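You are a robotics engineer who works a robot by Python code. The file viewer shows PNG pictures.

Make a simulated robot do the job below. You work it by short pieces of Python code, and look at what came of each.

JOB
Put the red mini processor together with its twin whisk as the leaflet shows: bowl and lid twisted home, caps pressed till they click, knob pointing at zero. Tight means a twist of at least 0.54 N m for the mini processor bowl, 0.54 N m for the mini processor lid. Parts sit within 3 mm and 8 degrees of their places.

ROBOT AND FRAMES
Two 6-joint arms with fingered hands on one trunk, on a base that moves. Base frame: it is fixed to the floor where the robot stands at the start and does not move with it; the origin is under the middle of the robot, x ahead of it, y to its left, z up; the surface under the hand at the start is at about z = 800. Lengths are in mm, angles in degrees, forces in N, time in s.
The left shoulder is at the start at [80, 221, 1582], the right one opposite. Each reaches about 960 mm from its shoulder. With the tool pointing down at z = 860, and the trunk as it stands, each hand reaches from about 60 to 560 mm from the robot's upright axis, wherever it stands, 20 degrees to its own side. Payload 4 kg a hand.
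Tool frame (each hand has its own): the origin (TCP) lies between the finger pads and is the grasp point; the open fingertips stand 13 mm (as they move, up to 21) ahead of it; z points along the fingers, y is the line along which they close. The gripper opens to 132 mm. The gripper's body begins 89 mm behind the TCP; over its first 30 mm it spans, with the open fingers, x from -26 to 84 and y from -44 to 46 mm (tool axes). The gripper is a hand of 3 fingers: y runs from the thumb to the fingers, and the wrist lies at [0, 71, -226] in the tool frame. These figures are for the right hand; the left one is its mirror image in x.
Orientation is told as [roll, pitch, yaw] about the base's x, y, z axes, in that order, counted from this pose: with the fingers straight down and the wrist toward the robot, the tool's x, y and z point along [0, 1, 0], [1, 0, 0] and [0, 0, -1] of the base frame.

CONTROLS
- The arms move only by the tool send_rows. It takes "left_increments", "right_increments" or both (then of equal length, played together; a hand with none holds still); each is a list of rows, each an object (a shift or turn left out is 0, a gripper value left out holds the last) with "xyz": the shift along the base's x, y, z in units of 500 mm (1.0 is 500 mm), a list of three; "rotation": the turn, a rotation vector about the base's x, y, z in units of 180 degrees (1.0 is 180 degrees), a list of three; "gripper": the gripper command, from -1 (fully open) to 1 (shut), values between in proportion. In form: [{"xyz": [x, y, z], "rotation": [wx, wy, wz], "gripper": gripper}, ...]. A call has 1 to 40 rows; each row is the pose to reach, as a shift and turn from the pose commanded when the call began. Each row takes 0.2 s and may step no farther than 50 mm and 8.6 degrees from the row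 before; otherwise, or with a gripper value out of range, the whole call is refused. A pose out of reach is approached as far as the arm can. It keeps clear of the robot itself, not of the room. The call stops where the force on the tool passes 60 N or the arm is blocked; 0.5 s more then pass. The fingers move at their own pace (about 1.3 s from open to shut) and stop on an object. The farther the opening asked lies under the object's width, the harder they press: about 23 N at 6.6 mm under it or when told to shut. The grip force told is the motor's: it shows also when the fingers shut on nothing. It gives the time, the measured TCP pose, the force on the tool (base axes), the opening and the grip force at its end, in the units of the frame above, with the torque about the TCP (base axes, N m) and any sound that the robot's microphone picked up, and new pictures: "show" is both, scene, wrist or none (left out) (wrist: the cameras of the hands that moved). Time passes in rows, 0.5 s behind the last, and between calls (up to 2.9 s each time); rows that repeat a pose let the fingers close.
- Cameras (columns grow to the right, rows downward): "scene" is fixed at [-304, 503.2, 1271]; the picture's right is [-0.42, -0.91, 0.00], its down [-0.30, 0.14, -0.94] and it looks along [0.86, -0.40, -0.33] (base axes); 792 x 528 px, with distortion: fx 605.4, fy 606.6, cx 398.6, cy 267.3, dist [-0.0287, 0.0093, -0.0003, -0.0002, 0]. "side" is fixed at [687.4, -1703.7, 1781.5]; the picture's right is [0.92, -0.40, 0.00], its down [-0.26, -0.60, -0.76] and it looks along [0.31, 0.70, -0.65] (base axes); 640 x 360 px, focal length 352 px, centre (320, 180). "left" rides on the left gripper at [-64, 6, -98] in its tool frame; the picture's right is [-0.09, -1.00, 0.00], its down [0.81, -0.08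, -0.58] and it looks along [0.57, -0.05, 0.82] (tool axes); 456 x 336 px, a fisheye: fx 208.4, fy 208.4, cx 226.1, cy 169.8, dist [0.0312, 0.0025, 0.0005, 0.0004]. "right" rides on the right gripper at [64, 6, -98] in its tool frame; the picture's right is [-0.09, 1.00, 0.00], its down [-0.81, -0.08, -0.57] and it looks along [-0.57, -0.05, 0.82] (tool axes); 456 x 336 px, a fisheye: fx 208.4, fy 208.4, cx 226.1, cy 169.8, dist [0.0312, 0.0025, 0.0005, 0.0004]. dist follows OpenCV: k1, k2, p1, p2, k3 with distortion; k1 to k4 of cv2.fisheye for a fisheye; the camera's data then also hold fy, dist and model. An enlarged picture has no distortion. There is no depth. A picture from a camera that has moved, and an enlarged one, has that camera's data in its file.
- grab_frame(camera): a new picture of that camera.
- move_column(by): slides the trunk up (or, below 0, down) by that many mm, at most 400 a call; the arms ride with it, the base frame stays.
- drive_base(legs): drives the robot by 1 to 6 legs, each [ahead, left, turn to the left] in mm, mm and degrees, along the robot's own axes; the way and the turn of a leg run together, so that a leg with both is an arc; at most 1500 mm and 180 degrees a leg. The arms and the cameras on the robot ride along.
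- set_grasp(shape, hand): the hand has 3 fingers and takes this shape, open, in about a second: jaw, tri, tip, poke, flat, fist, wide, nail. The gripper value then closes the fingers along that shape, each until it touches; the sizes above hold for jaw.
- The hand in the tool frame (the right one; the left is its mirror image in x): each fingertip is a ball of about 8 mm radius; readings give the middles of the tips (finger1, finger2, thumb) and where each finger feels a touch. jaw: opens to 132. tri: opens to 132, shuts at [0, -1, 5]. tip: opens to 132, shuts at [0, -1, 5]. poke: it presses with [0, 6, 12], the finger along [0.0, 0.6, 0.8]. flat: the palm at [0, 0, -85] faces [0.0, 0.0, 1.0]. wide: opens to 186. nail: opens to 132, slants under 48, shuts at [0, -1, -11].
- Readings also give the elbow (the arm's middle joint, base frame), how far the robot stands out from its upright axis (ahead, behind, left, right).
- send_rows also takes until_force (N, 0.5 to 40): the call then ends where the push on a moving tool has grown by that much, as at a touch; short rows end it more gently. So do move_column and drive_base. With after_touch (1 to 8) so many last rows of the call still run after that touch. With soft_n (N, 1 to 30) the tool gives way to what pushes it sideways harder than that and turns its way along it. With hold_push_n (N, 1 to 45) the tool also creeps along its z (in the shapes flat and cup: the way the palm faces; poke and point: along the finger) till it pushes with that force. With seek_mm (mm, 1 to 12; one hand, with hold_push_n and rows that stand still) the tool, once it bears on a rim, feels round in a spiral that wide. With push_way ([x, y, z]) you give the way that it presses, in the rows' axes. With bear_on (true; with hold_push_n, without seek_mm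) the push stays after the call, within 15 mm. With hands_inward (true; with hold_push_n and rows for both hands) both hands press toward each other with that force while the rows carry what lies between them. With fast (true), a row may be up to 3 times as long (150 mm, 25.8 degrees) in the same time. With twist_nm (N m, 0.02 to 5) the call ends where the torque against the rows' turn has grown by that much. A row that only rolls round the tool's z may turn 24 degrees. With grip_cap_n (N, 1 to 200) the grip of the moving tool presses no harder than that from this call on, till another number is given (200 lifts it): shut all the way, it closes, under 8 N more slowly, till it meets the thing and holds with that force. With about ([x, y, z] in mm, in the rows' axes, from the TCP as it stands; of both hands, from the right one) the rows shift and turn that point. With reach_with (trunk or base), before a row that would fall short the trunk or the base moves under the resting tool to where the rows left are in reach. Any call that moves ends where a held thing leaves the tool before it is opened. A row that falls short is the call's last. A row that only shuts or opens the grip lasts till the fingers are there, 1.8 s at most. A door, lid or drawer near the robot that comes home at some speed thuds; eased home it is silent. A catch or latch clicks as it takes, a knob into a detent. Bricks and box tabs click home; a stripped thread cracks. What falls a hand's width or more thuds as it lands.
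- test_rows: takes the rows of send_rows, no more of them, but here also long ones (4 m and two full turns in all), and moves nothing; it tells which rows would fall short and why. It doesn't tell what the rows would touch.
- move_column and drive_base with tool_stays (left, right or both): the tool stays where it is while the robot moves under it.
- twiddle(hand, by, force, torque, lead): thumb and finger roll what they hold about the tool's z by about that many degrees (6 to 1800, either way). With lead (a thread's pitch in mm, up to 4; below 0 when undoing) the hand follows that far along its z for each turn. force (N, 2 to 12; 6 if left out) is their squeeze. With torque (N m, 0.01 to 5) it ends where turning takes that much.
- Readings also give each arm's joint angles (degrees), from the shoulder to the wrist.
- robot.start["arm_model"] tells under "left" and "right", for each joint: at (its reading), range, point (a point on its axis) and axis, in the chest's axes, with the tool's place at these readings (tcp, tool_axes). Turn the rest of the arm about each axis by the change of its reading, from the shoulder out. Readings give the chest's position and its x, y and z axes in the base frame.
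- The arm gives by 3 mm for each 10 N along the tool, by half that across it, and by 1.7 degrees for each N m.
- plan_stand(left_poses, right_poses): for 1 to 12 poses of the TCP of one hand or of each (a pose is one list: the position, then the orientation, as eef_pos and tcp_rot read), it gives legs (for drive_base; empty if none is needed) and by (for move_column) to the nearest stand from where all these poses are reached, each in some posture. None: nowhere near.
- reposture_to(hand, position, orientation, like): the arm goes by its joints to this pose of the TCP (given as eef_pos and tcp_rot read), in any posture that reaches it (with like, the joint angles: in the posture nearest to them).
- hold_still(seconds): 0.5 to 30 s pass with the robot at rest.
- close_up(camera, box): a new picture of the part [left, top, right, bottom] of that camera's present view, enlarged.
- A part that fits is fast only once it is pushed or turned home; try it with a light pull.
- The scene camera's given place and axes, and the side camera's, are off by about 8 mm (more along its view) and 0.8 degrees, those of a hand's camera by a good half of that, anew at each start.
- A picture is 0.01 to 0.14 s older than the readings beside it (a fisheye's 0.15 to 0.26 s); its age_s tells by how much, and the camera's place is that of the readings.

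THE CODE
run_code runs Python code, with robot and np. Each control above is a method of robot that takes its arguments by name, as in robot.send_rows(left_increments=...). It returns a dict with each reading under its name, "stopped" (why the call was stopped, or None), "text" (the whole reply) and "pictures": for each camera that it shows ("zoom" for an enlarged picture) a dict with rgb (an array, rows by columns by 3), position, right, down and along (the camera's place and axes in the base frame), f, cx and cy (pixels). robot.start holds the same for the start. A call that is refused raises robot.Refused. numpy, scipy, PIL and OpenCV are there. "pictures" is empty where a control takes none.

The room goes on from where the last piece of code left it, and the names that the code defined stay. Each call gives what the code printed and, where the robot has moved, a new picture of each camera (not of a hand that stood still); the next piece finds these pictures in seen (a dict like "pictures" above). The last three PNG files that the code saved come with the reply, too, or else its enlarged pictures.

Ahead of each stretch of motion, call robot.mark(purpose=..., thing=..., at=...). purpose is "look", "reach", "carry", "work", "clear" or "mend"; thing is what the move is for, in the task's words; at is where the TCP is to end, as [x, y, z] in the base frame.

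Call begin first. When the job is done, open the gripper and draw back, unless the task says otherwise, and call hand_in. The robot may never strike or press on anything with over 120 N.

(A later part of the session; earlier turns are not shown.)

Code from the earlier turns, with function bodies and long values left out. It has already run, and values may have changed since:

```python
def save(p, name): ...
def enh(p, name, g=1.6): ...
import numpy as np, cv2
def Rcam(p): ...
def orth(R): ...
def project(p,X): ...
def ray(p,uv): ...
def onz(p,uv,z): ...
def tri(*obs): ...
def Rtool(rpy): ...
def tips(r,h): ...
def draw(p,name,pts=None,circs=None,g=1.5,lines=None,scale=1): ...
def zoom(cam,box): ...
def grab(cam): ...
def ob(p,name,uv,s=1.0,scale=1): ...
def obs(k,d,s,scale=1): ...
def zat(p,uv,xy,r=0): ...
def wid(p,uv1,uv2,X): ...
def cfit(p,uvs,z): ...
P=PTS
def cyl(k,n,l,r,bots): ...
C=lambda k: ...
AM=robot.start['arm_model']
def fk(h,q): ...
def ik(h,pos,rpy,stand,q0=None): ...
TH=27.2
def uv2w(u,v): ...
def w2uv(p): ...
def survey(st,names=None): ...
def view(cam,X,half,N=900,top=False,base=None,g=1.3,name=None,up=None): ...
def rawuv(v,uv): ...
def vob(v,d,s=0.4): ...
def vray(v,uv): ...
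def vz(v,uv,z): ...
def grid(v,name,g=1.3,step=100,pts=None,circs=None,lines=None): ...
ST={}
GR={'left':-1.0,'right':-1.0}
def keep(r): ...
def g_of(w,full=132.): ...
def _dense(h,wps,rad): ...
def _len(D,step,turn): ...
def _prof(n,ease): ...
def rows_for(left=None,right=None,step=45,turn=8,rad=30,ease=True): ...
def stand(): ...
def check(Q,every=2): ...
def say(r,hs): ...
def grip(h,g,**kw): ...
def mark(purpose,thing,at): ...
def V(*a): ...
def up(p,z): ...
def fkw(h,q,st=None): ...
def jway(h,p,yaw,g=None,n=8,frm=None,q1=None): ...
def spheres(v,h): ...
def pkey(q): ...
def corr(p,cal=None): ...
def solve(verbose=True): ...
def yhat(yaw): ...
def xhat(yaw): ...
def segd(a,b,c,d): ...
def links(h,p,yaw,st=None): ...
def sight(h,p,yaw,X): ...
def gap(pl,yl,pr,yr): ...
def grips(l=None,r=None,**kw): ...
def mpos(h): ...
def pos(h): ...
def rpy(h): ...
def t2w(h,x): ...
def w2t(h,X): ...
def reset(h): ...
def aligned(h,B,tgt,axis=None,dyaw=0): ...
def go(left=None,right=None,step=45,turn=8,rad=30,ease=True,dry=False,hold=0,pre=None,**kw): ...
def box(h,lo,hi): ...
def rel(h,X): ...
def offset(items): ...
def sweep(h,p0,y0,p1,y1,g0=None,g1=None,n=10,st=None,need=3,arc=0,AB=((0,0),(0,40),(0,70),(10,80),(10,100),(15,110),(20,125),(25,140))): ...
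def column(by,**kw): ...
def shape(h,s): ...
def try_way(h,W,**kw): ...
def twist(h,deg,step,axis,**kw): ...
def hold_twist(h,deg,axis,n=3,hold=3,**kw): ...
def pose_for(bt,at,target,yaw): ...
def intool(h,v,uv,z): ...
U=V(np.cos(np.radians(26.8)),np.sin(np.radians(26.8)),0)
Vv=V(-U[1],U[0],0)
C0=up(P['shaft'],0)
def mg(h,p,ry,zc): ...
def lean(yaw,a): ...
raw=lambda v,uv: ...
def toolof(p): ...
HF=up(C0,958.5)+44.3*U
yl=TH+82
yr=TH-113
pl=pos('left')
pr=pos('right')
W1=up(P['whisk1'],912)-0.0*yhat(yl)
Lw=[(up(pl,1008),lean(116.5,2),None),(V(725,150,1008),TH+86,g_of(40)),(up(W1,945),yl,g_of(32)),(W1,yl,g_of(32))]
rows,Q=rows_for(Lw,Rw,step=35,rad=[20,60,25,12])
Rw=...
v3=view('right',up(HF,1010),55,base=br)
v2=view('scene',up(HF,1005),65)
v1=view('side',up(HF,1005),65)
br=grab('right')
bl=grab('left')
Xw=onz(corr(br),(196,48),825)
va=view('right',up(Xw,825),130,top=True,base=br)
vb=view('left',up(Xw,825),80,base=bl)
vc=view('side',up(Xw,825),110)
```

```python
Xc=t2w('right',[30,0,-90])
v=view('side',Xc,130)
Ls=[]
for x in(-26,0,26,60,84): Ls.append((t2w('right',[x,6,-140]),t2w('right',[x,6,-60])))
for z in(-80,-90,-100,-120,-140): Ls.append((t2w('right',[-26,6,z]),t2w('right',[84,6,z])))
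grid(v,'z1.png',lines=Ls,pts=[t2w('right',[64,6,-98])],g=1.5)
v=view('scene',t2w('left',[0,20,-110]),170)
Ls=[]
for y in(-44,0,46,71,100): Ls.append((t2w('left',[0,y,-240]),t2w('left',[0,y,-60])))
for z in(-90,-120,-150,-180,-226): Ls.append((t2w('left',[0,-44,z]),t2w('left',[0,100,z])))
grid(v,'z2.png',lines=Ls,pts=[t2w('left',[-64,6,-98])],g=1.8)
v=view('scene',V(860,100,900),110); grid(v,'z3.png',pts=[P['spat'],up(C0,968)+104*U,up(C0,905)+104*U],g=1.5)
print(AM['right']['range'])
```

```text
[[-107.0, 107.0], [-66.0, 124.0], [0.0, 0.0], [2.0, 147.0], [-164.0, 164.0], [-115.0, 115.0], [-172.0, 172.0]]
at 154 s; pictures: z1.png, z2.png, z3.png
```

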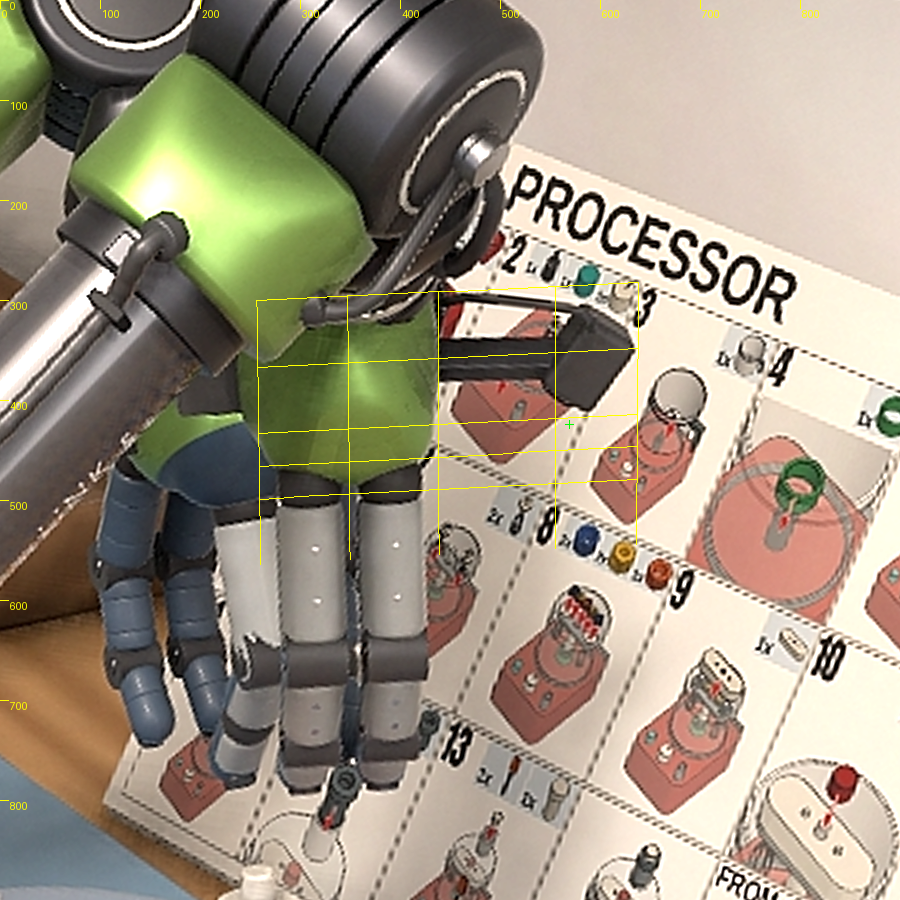

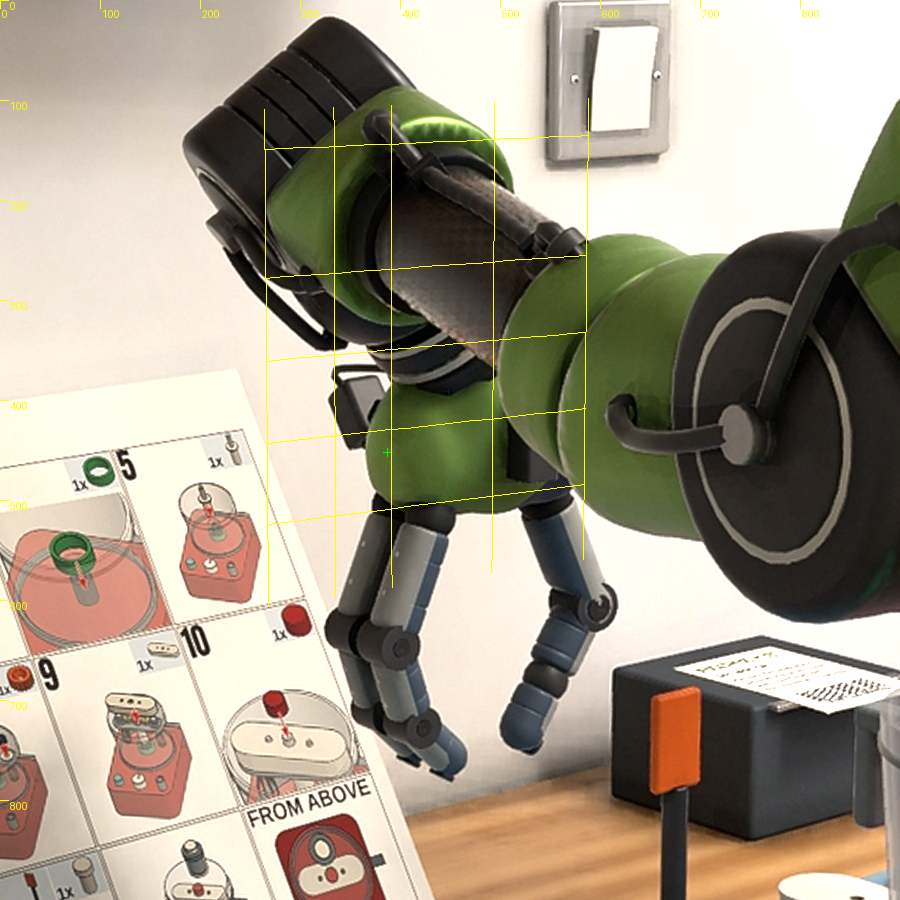

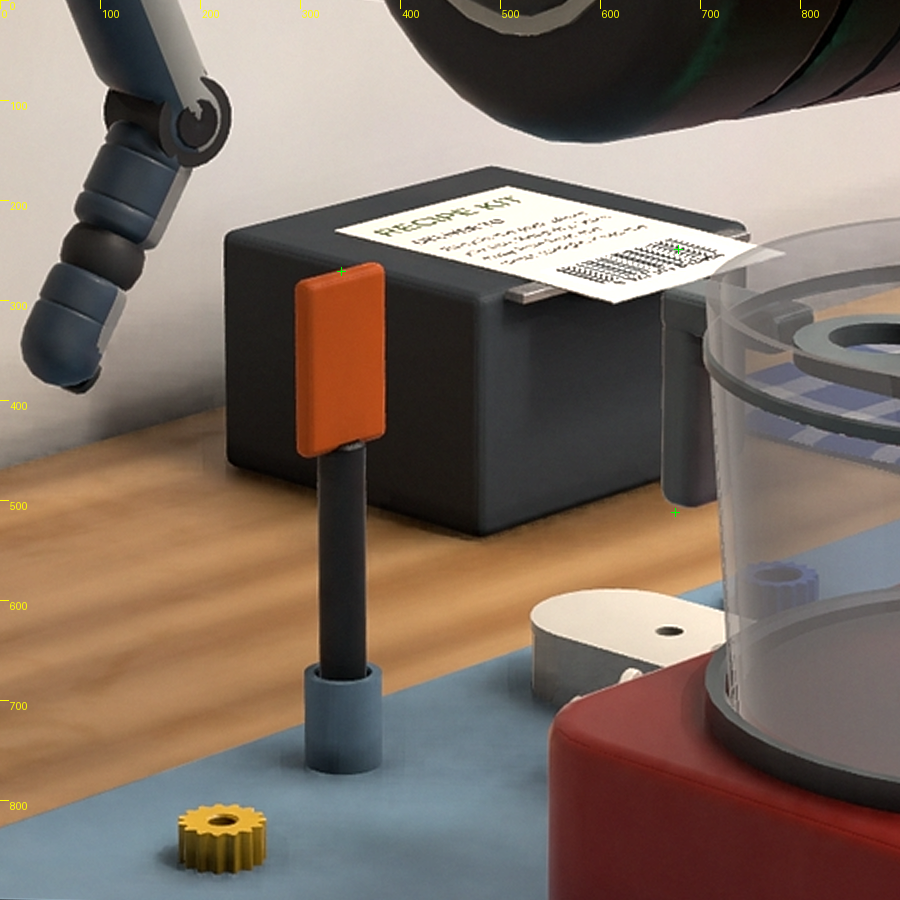

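```python
Fl=V(848.8,58.9,826.9); ya=-38.1
def tilt_pose(yaw,roll,pitch=0): return V(roll,pitch,yaw)
for z in(832,866,900,950,1000): print(z,[np.round(ik('right',up(Fl,z),[10,0,y],stand(),np.array(ST['right_joint angles']))[1:],1).tolist() for y in(-38,-55,-70,-85)])
q,e,m=ik('right',up(Fl,832),[10,0,ya],stand(),np.array(ST['right_joint angles'])); print(q)
cup2=V(863.4,-89.3,0)
for d in(30,45,60,75,90,105):
  for roll in(80,90):
    out=[]
    for z in(877,910):
        q1,e,m=ik('right',up(cup2,z),[roll,0,d-90],stand(),q+[0,0,0,0,20,60,0]); out.append((np.round(q1).tolist(),round(e,1),round(m)))
    print(d,roll,out)
```

```text
832 [[0.0, 22.3], [0.0, 30.8], [0.0, 39.6], [0.0, 48.7]]
866 [[0.0, 16.9], [0.0, 26.0], [0.0, 34.8], [0.0, 43.8]]
900 [[0.0, 12.2], [0.0, 21.5], [0.0, 30.4], [0.0, 39.1]]
950 [[0.0, 6.0], [0.0, 15.5], [0.0, 24.2], [0.0, 32.5]]
1000 [[0.0, 0.5], [0.0, 10.0], [0.0, 18.4], [0.0, 26.2]]
[  2.41  32.99   0.    47.27  39.22 -92.65  56.78]
30 80 [([29.0, -1.0, 0.0, 71.0, 88.0, -70.0, -12.0], 0.0, 45), ([29.0, -3.0, 0.0, 80.0, 86.0, -71.0, -5.0], 0.0, 44)]
30 90 [([29.0, 2.0, 0.0, 60.0, 98.0, -74.0, -29.0], 0.0, 41), ([29.0, -1.0, 0.0, 70.0, 96.0, -73.0, -22.0], 0.0, 42)]
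45 80 [([34.0, 8.0, 0.0, 61.0, 82.0, -89.0, -15.0], 0.0, 26), ([34.0, 5.0, 0.0, 70.0, 82.0, -90.0, -8.0], 0.0, 25)]
45 90 [([34.0, 12.0, 0.0, 47.0, 89.0, -91.0, -30.0], 0.0, 24), ([34.0, 8.0, 0.0, 60.0, 89.0, -92.0, -22.0], 0.0, 23)]
60 80 [([35.0, 20.0, 0.0, 44.0, 74.0, -103.0, -23.0], 0.0, 12), ([35.0, 16.0, 0.0, 56.0, 76.0, -105.0, -15.0], 0.0, 10)]
60 90 [([36.0, 33.0, 0.0, 12.0, 76.0, -103.0, -46.0], 1.3, 10), ([36.0, 20.0, 0.0, 41.0, 81.0, -106.0, -29.0], 0.0, 9)]
75 80 [([35.0, 38.0, 0.0, 12.0, 62.0, -108.0, -40.0], 8.9, 7), ([35.0, 31.0, 0.0, 31.0, 66.0, -115.0, -29.0], 0.0, 0)]
75 90 [([36.0, 36.0, 0.0, 12.0, 66.0, -109.0, -45.0], 27.2, 6), ([35.0, 38.0, 0.0, 12.0, 67.0, -112.0, -44.0], 11.6, 3)]
90 80 [([33.0, 42.0, 0.0, 12.0, 52.0, -113.0, -41.0], 36.1, 2), ([33.0, 45.0, 0.0, 8.0, 52.0, -115.0, -42.0], 22.3, 0)]
90 90 [([34.0, 40.0, 0.0, 12.0, 57.0, -114.0, -45.0], 54.2, 1), ([34.0, 44.0, 0.0, 7.0, 57.0, -115.0, -48.0], 40.3, 0)]
105 80 [([31.0, 46.0, 0.0, 9.0, 42.0, -115.0, -47.0], 62.9, 0), ([31.0, 51.0, 0.0, 2.0, 41.0, -115.0, -49.0], 51.7, 0)]
105 90 [([32.0, 45.0, 0.0, 7.0, 46.0, -115.0, -51.0], 81.9, 0), ([32.0, 49.0, 0.0, 2.0, 46.0, -115.0, -53.0], 71.0, 0)]
at 154 s; pictures: none, as the robot has not moved
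```

```python
GR['right']=1.0; GR['left']=g_of(31)
yl=TH+82
W1=up(P['whisk1'],906)
Lw=[(up(W1,945)+[-2,-8,0],yl,g_of(42)),(W1,yl,g_of(42))]
hv=up(Fl,862)+V(*(-8*xhat(ya))[:2],0)-4.5*yhat(ya)
Rw=[(V(838,20,1030),[5,0,-72],g_of(30)),(up(hv,935)-10*xhat(ya),[10,0,-45],g_of(30)),(hv,[10,0,ya],g_of(30))]
rows,Q=rows_for(Lw,Rw,step=38,rad=[35,25])
print([gap(a[:3],a[5],b[:3],b[5]) for a,b in zip(Q['left'],Q['right'])])
def hand_pts(h,p,e):
    s=1 if h=='right' else -1
    L=[[s*68,6,-103],[s*84,6,-118],[s*68,-9,-103],[s*68,21,-103],[s*84,-9,-118],[s*84,21,-118],[-28,-44,-100],[28,-44,-100],[-28,50,-100],[28,50,-100],[-28,-44,-140],[28,-44,-140],[-12,-58,-45],[12,-58,-45],[-12,-50,-74],[12,-50,-74],[0,0,14]]
    return np.array(p)+np.array(L,float)@Rtool(e).T
for k in Q['right']:
    X=hand_pts('right',k[:3],k[3:6]); uvz=np.c_[(X-C0)@U,(X-C0)@Vv,X[:,2]]
    sp=np.array([(P['spat']-C0)@U,(P['spat']-C0)@Vv])
    dsp=np.linalg.norm(np.c_[np.maximum(abs(uvz[:,0]-sp[0])-3,0),np.maximum(abs(uvz[:,1]-sp[1])-16,0),np.maximum(uvz[:,2]-940,0)],axis=1).min()
    dh=np.linalg.norm(np.c_[np.maximum(uvz[:,0]-107,0),np.maximum(abs(uvz[:,1])-8,0),np.maximum(uvz[:,2]-958,0)],axis=1).min()
    db=np.linalg.norm(np.c_[np.maximum(np.hypot(uvz[:,0],uvz[:,1])-75,0),np.maximum(uvz[:,2]-986,0)],axis=1).min()
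    print(np.round(k[:6]),round(dsp),round(dh),round(db))
go(left=Lw,right=Rw,step=38,rad=[35,25],dry=True)
```

```text
[170, 169, 168, 167, 166, 165, 164, 166, 167]
[ 795.   -1. 1057.    1.   -0.  -82.] 175 107 68
[ 821.   12. 1039.    4.   -0.  -75.] 142 93 73
[ 835.   23. 1016.    6.   -0.  -68.] 115 80 76
[836.  31. 991.   7.   0. -61.] 96 66 64
[835.  39. 965.   8.   0. -54.] 84 50 42
[835.  46. 936.  10.   0. -46.] 78 20 31
[837.  51. 901.  10.   0. -42.] 73 0 17
[839.  54. 874.  10.   0. -39.] 53 0 18
[840.  55. 862.  10.   0. -38.] 41 0 16
left rows 9 joint margins [18, 19, 21, 25, 27, 27] end q [ -5.  44.   0.  41.  40. -88.  85.]
right rows 9 joint margins [7, 10, 10, 13, 17, 17] end q [  2.  29.   0.  58.  40. -98.  62.]
every row is in reach
left
at 154 s; pictures: scene, side
```

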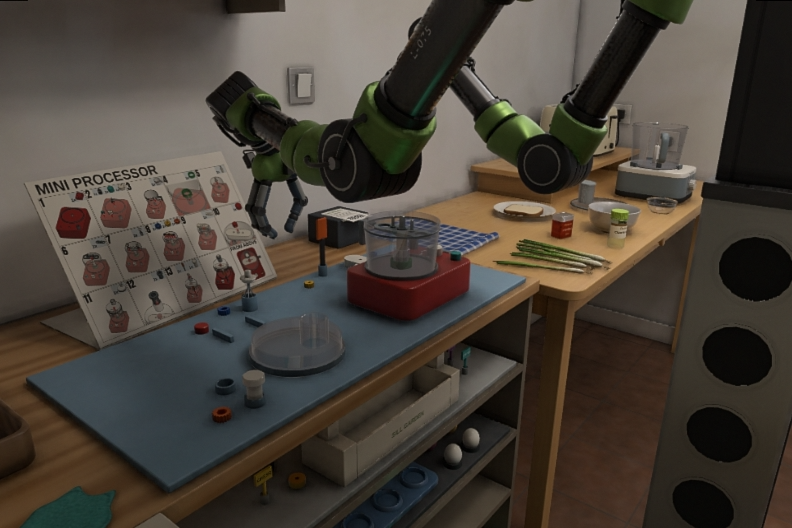

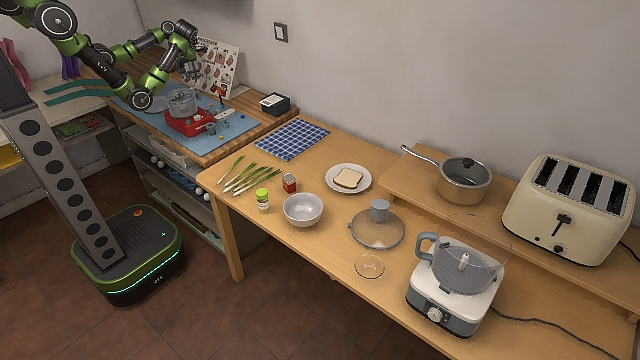

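```python
def hand_pts(h,p,e):
    s=1 if h=='right' else -1
    L=[[s*68,-9,-103],[s*68,21,-103],[s*84,-9,-118],[s*84,21,-118],[s*50,-3,-114],[s*50,15,-114]]
    for x in(-26,0,26):
        for y in(-44,0,50):
            for z in(-92,-115,-140): L.append([x,y,z])
    for x in(-12,12):
        for y,z in((-56,-42),(-56,-52),(-50,-63),(-45,-74),(-48,-28),(-38,-8)): L.append([x,y,z])
    for x in(-22,22):
        for y,z in((54,-42),(54,-52),(48,-74),(42,-10)): L.append([x,y,z])
    return np.array(p)+np.array(L,float)@Rtool(e).T
def clear(h,k):
    X=hand_pts(h,k[:3],k[3:6]); w=np.c_[(X-C0)@U,(X-C0)@Vv,X[:,2]]
    sp=np.array([(P['spat']-C0)@U,(P['spat']-C0)@Vv]); N=lambda *a:round(float(np.linalg.norm(np.stack([np.maximum(b,0) for b in a],1),axis=1).min()))
    return dict(spat=N(abs(w[:,0]-sp[0])-3,abs(w[:,1]-sp[1])-16,w[:,2]-940),handle=N(w[:,0]-107,70-w[:,0],abs(w[:,1])-8,w[:,2]-958,906-w[:,2]),bowl=N(np.hypot(w[:,0],w[:,1])-75,w[:,2]-986),base=N(abs(w[:,0])-98,w[:,1]-95,-140-w[:,1],w[:,2]-882))
for roll in(5,8,10):
  for pitch in(0,5):
    print(roll,pitch,[tuple(clear('right',np.r_[up(Fl,z)-2.5*xhat(ya)-4.5*yhat(ya),roll,pitch,ya]).values()) for z in(831,840,850,862,880)])
hv=up(Fl,858)+0*xhat(ya)+2*yhat(ya)
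Rw=[(V(848,20,1030),[4,0,-72],g_of(30)),(up(hv,930)+8*yhat(ya),[7,0,-45],g_of(30)),(hv,[7,0,ya],g_of(30))]
rows,Q=rows_for(Lw,Rw,step=38,rad=[35,25])
for k in Q['right']: print(np.round(k[:6]),clear('right',k))
go(left=Lw,right=Rw,step=38,rad=[35,25],dry=True)
```

```text
5 0 [(11, 7, 29, 19), (14, 7, 29, 20), (22, 7, 29, 22), (33, 7, 31, 25), (50, 10, 31, 30)]
5 5 [(9, 14, 36, 21), (13, 14, 36, 22), (21, 12, 36, 25), (32, 12, 36, 28), (50, 12, 37, 31)]
8 0 [(15, 9, 23, 17), (19, 9, 23, 18), (26, 9, 23, 19), (37, 8, 25, 24), (53, 8, 26, 30)]
8 5 [(14, 14, 31, 19), (18, 11, 31, 20), (26, 10, 31, 23), (37, 9, 32, 26), (54, 9, 33, 31)]
10 0 [(18, 9, 19, 15), (22, 7, 19, 17), (29, 7, 19, 18), (39, 6, 21, 23), (54, 6, 23, 30)]
10 5 [(18, 13, 27, 17), (22, 9, 27, 18), (29, 8, 27, 22), (40, 8, 29, 25), (54, 8, 29, 31)]
[ 796.   -1. 1058.    1.   -0.  -83.] {'spat': 167, 'handle': 111, 'bowl': 82, 'base': 184}
[ 826.   11. 1042.    3.   -0.  -76.] {'spat': 138, 'handle': 96, 'bowl': 77, 'base': 168}
[ 845.   23. 1018.    4.   -0.  -69.] {'spat': 108, 'handle': 77, 'bowl': 73, 'base': 146}
[851.  33. 991.   5.   0. -62.] {'spat': 84, 'handle': 55, 'bowl': 66, 'base': 121}
[854.  42. 964.   6.   0. -54.] {'spat': 65, 'handle': 37, 'bowl': 60, 'base': 97}
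[856.  51. 933.   7.   0. -47.] {'spat': 56, 'handle': 27, 'bowl': 54, 'base': 71}
[854.  55. 897.   7.   0. -42.] {'spat': 59, 'handle': 18, 'bowl': 39, 'base': 44}
[851.  57. 871.   7.   0. -39.] {'spat': 42, 'handle': 14, 'bowl': 34, 'base': 33}
[850.  58. 858.   7.   0. -38.] {'spat': 31, 'handle': 13, 'bowl': 32, 'base': 28}
left rows 9 joint margins [18, 19, 21, 25, 27, 27] end q [ -5.  44.   0.  41.  40. -88.  85.]
right rows 9 joint margins [6, 9, 10, 13, 18, 18] end q [  2.  34.   0.  50.  38. -97.  61.]
every row is in reach
left
at 154 s; pictures: scene, side
```

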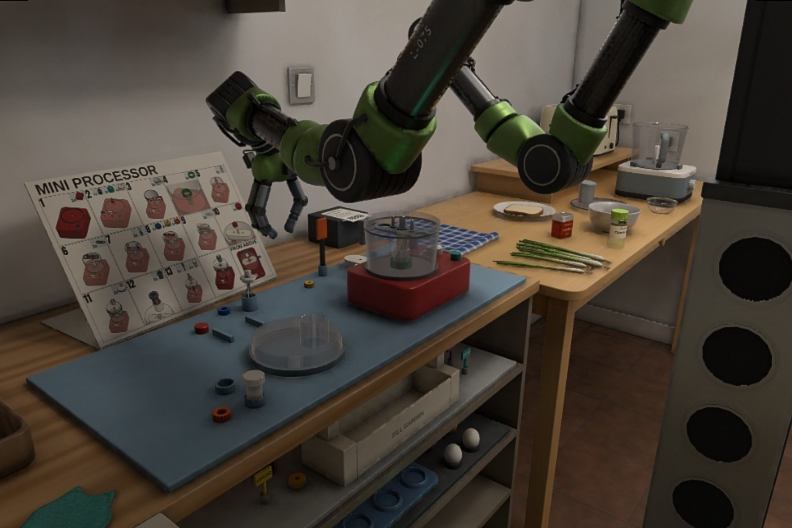

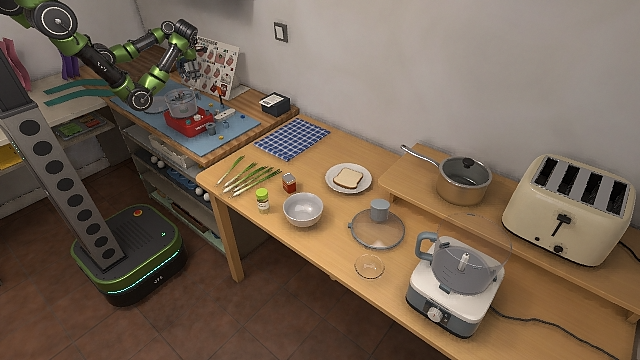

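```python
hv=up(hv,862)
Rw=[(V(848,20,1030),[4,0,-72],g_of(30)),(up(hv,930)+8*yhat(ya),[7,0,-45],g_of(30)),(hv,[7,0,ya],g_of(30))]
mark('mend','twin whisk: fallen whisk',hv)
r=go(left=Lw,right=Rw,step=34,rad=[35,25],hold=1)
br=grab('right'); bl=grab('left')
va=view('right',up(Fl,827),55,top=True,base=br); grid(va,'z1.png',pts=[P['covm'],P['covh'],P['covn'],Fl])
vb=view('left',up(P['whisk1'],876.5),35,top=True,base=bl); grid(vb,'z2.png',pts=[P['whisk1'],up(P['whisk1'],876.5)],circs=[(*P['whisk1'][:2],876.5,14.85)])
vc=view('scene',up(P['whisk1'],875),50); grid(vc,'z3.png',pts=[P['whisk1'],up(P['whisk1'],876.5),*tips(ST,'left')])
```

```text
(left est [766.66 303.73 906.77] meas-plan [ 0.67 -0.36  2.2 ] [0.  0.1 0. ] )
  (right est [850.52  57.89 862.11] meas-plan [0.43 0.63 0.3 ] [-0.2  0.2  0.1] )
left t 157.0 pos [767.1, 303.5, 908.2] rot [0.0, 0.1, 109.2] F [0.3, 0.3, -0.2] T [-0.05, 0.03, -0.03] w 41.4 grip 0.1 tips [[-11.8, 28.9, 5.2], [11.3, 28.5, 5.4], [0.4, -30.0, 3.6]] chest z 1441.8
right t 157.0 pos [850.8, 58.3, 862.3] rot [6.8, 0.2, -38.0] F [0.4, 0.3, 0.3] T [-0.01, 0.01, -0.01] w 30.4 grip 0.1 tips [[12.3, 23.4, 5.1], [-11.4, 22.9, 5.0], [-0.2, -24.2, 4.4]] chest z 1441.8
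  > left joints allow a turn about the tool's z of: [20.0, -80.0]
  > right joints allow a turn about the tool's z of: [100.0, -240.0]
at 157 s; pictures: scene, right, left, side, z1.png, z2.png, z3.png
```

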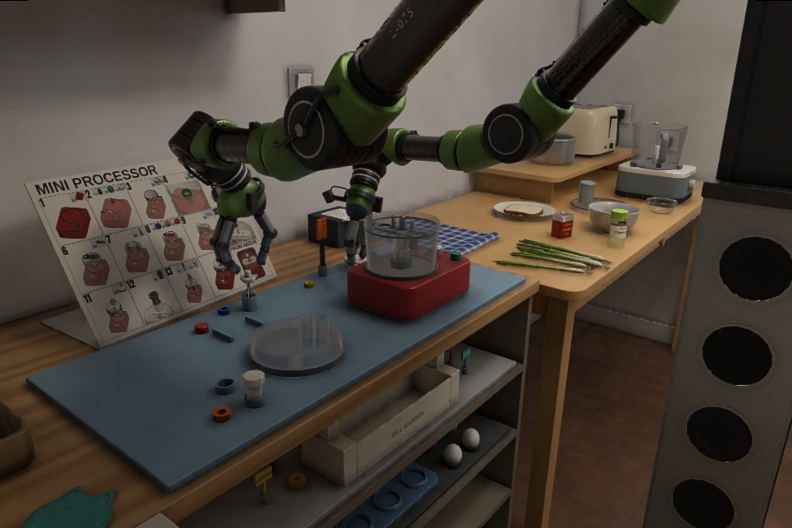

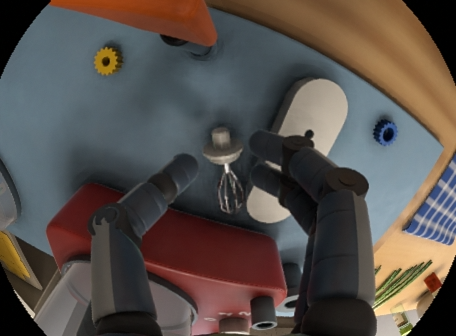

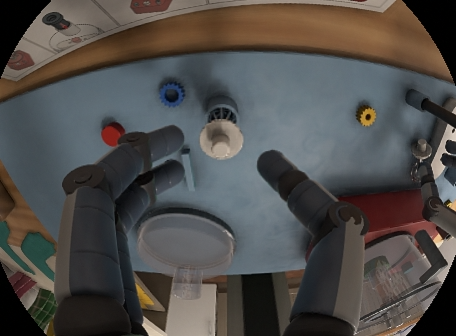

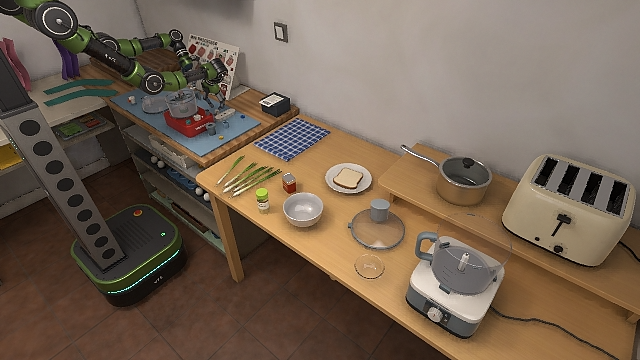

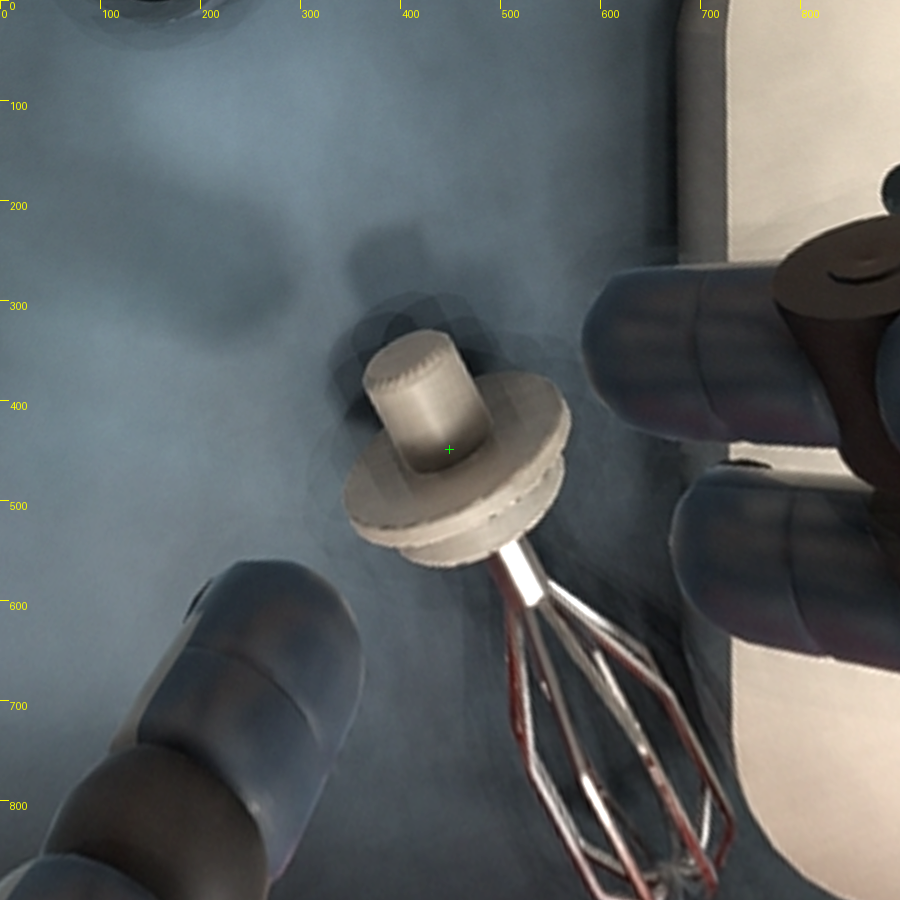

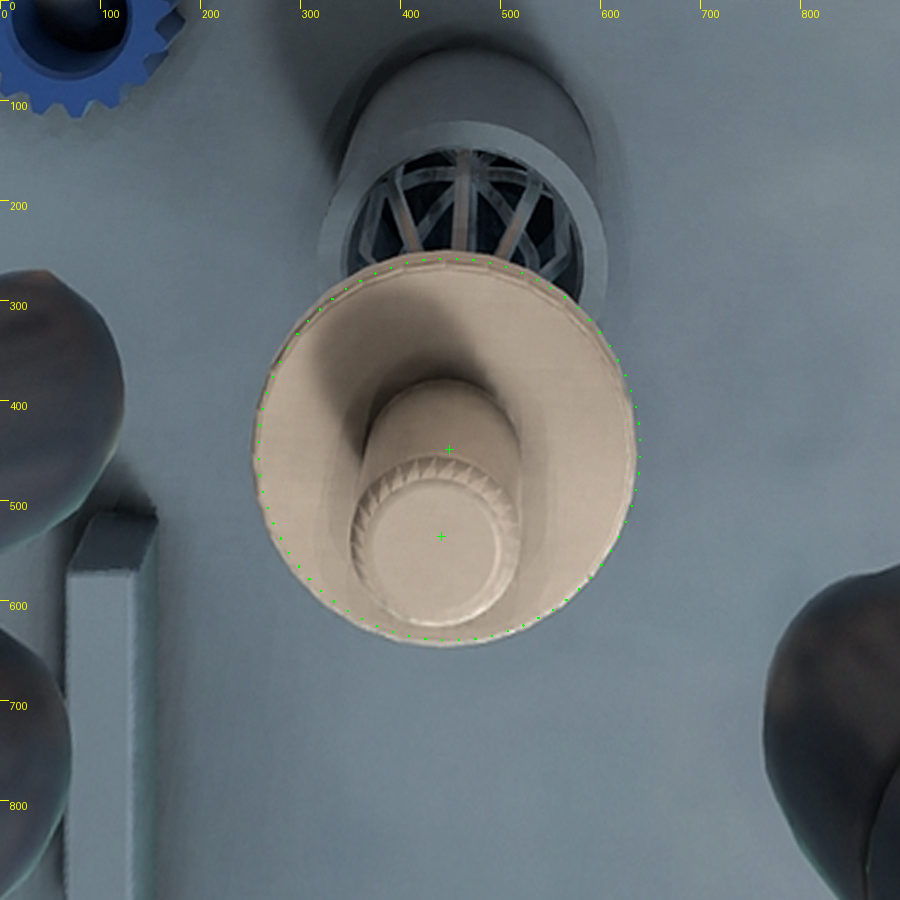

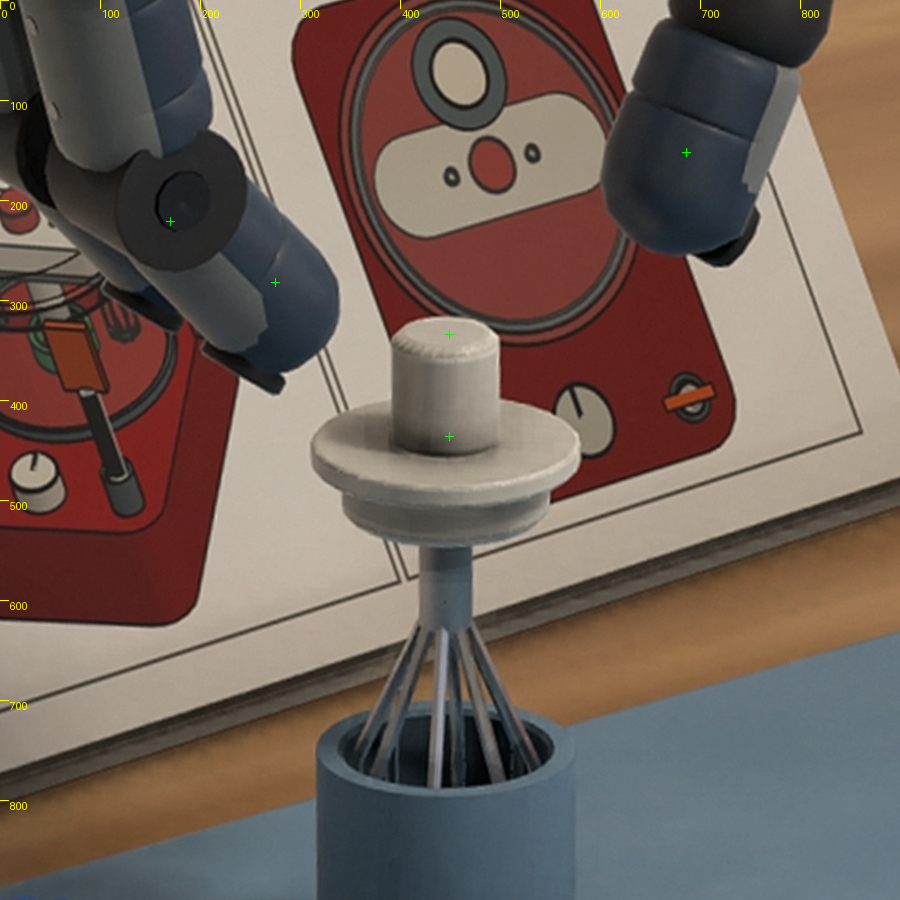

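```python
Fl=vz(va,(458,462),827); ya=-35.3
W1c=(vz(vb,(444.5,452),876)); print(Fl,W1c, tri(vray(vb,(435,552)),vray(vc,(446,333))))
W1c=V(766.5,304.3,0)
tl=up(W1c,880.1)-0.5*yhat(yl)
a=up(Fl,837)-3.0*xhat(ya)-3.8*yhat(ya); b=up(Fl,831.0)-3.0*xhat(ya)-6.3*yhat(ya)
print(clear('right',np.r_[a,7,0,ya]),clear('right',np.r_[b,7,0,ya]))
mark('mend','twin whisk: fallen whisk',b)
r=go(left=[(tl,yl,g_of(42))],right=[(up(a,848),[7,0,ya],None),(a,[7,0,ya],None),(b,[7,0,ya],None)],step=7,rad=2,until_force=4)
br=grab('right'); bl=grab('left')
va=view('right',up(Fl,827),55,top=True,base=br); grid(va,'z1.png',pts=[Fl,*tips(ST,'right')])
vb=view('side',up(Fl,835),50); grid(vb,'z2.png',pts=[Fl,*tips(ST,'right')])
vc=view('scene',up(P['whisk1'],875),50); grid(vc,'z3.png',pts=[P['whisk1'],up(P['whisk1'],876.5),*tips(ST,'left')])
```

```text
[847.92  57.28 827.  ] [765.84 304.02 876.  ] (array([765.61, 304.17, 889.1 ]), array([0.2, 0.2]))
{'spat': 15, 'handle': 9, 'bowl': 23, 'base': 14} {'spat': 12, 'handle': 7, 'bowl': 22, 'base': 12}
  (left off plan by [-0.06  0.27  2.6 ] [0.  0.1 0. ] )
  (right off plan by [ 1.86 -0.27  3.6 ] [-0.1  0.  -0.1] )
STOPPED: stopped in row 7 (right hand): the force on the tool changed by as much as was asked; the commanded pose now lies on the row's line, as far along as the tool got
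left t 159.3 pos [766.6, 304.1, 882.7] rot [0.0, 0.1, 109.2] F [0.4, -1.1, -0.3] T [0.0, -0.01, 0.02] w 41.4 grip 0.1 tips [[-11.8, 28.9, 5.2], [11.3, 28.5, 5.4], [0.4, -30.0, 3.6]] chest z 1441.7
right t 159.3 pos [842.9, 58.2, 834.6] rot [6.9, 0.0, -35.4] F [-0.3, 0.8, -0.2] T [0.0, 0.01, -0.03] w 30.6 grip 0.1 tips [[12.3, 23.4, 5.1], [-12.4, 24.3, 6.1], [-0.2, -24.2, 4.4]] chest z 1441.7
  > left joints allow a turn about the tool's z of: [10.0, -80.0]
  > right joints allow a turn about the tool's z of: [100.0, -240.0]
  > stopped in row 7 (right hand): the force on the tool changed by as much as was asked; the commanded pose now lies on the row's line, as far along as the tool got
at 159 s; pictures: scene, right, left, side, z1.png, z2.png, z3.png
```

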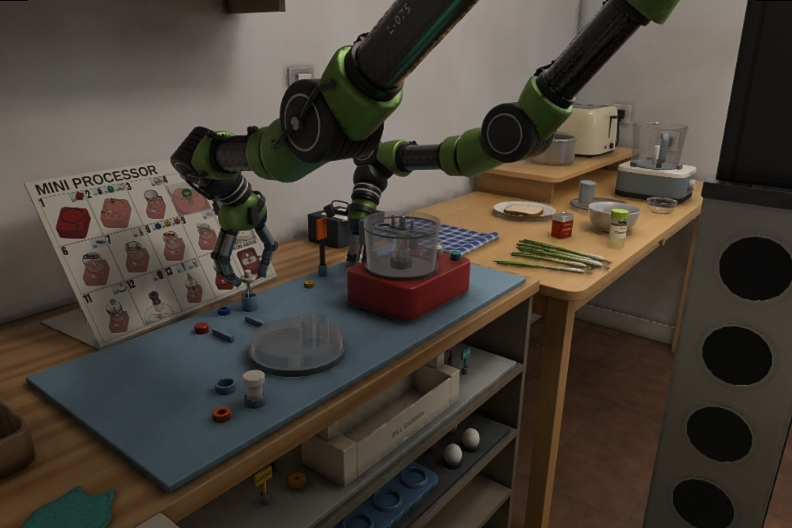

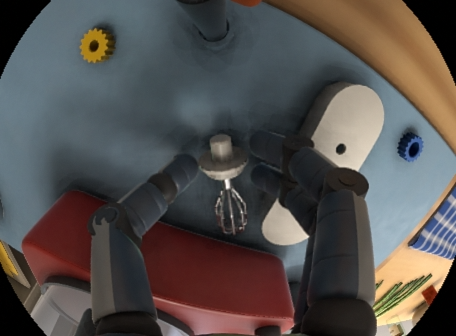

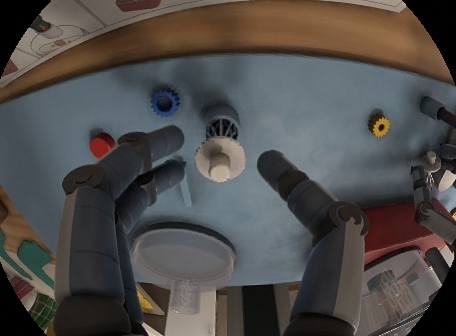

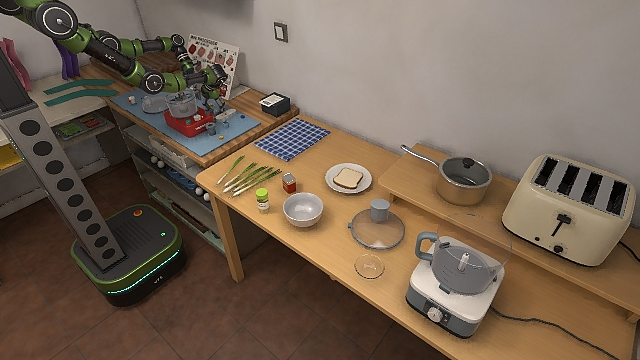

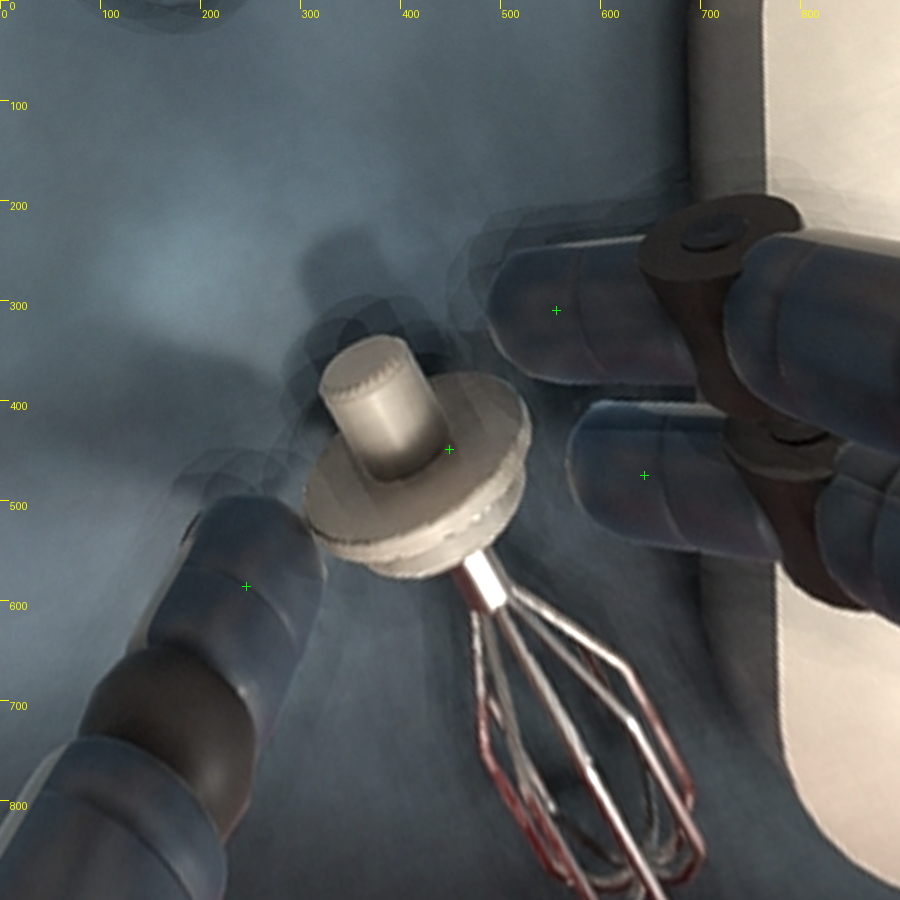

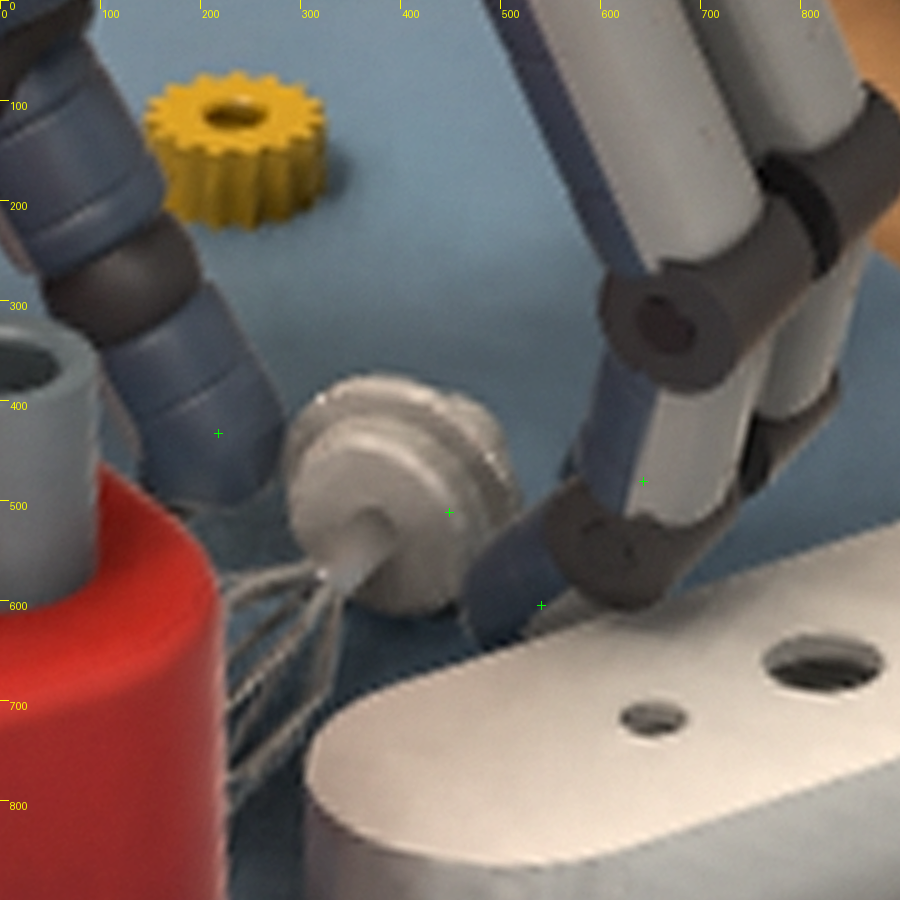

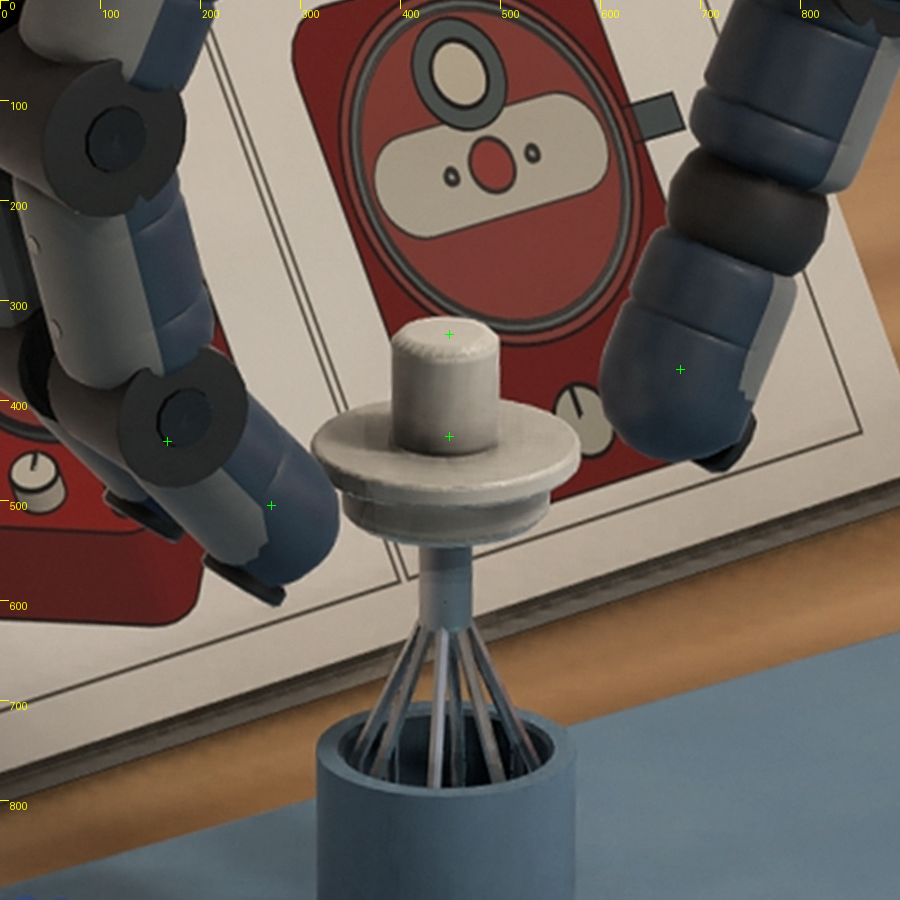

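```python
Fl=vz(va,(419,469),827); print(Fl)
b=up(Fl,831.0)-2.8*xhat(ya)-4.6*yhat(ya)+[0.3,0,0]
tl=V(766.0,303.9,879.8)
print(b,pos('right'),clear('right',np.r_[b,7,0,ya]))
mark('mend','twin whisk: fallen whisk',b)
r=go(left=[(tl,yl,g_of(38))],right=[(b,[7,0,ya],g_of(27))],step=3,ease=False,until_force=4)
br=grab('right'); bl=grab('left')
va=view('right',up(Fl,827),55,top=True,base=br); grid(va,'z1.png',pts=[Fl,*tips(ST,'right')])
vb=view('side',up(Fl,835),50); grid(vb,'z2.png',pts=[Fl,*tips(ST,'right')])
print(tips(ST,'right'),tips(ST,'left'))
```

```text
[844.09  59.5  827.  ]
[839.02  59.88 831.  ] [842.9  58.2 834.6] {'spat': 11, 'handle': 6, 'bowl': 20, 'base': 11}
  (left est [765.97 303.97 879.55] meas-plan [-0.1  0.2 -0.7] [0.  0.1 0. ] )
  (right est [838.91  59.88 831.17] meas-plan [-0.32  0.02  0.5 ] [-0.1  0.  -0.1] )
left t 160.5 pos [765.9, 304.1, 879.1] rot [0.0, 0.1, 109.2] F [0.7, 0.8, 0.6] T [0.0, -0.01, 0.01] w 37.5 grip 0.1 tips [[-12.7, 26.4, 5.3], [11.7, 26.4, 5.3], [0.2, -27.3, 3.8]] chest z 1441.8
right t 160.5 pos [838.7, 59.9, 831.5] rot [6.9, 0.0, -35.4] F [0.0, -0.1, 0.2] T [0.0, 0.02, -0.03] w 26.0 grip 0.0 tips [[11.6, 21.6, 5.8], [-12.1, 20.6, 4.3], [-0.3, -23.0, 5.1]] chest z 1441.8
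  > left joints allow a turn about the tool's z of: [10.0, -80.0]
  > right joints allow a turn about the tool's z of: [100.0, -240.0]
[[863.38  57.34 827.14]
 [848.83  38.6  825.78]
 [820.13  73.48 826.4 ]] [[769.21 333.2  873.75]
 [746.17 325.18 873.75]
 [774.69 278.25 875.35]]
at 161 s; pictures: scene, right, left, side, z1.png, z2.png
```

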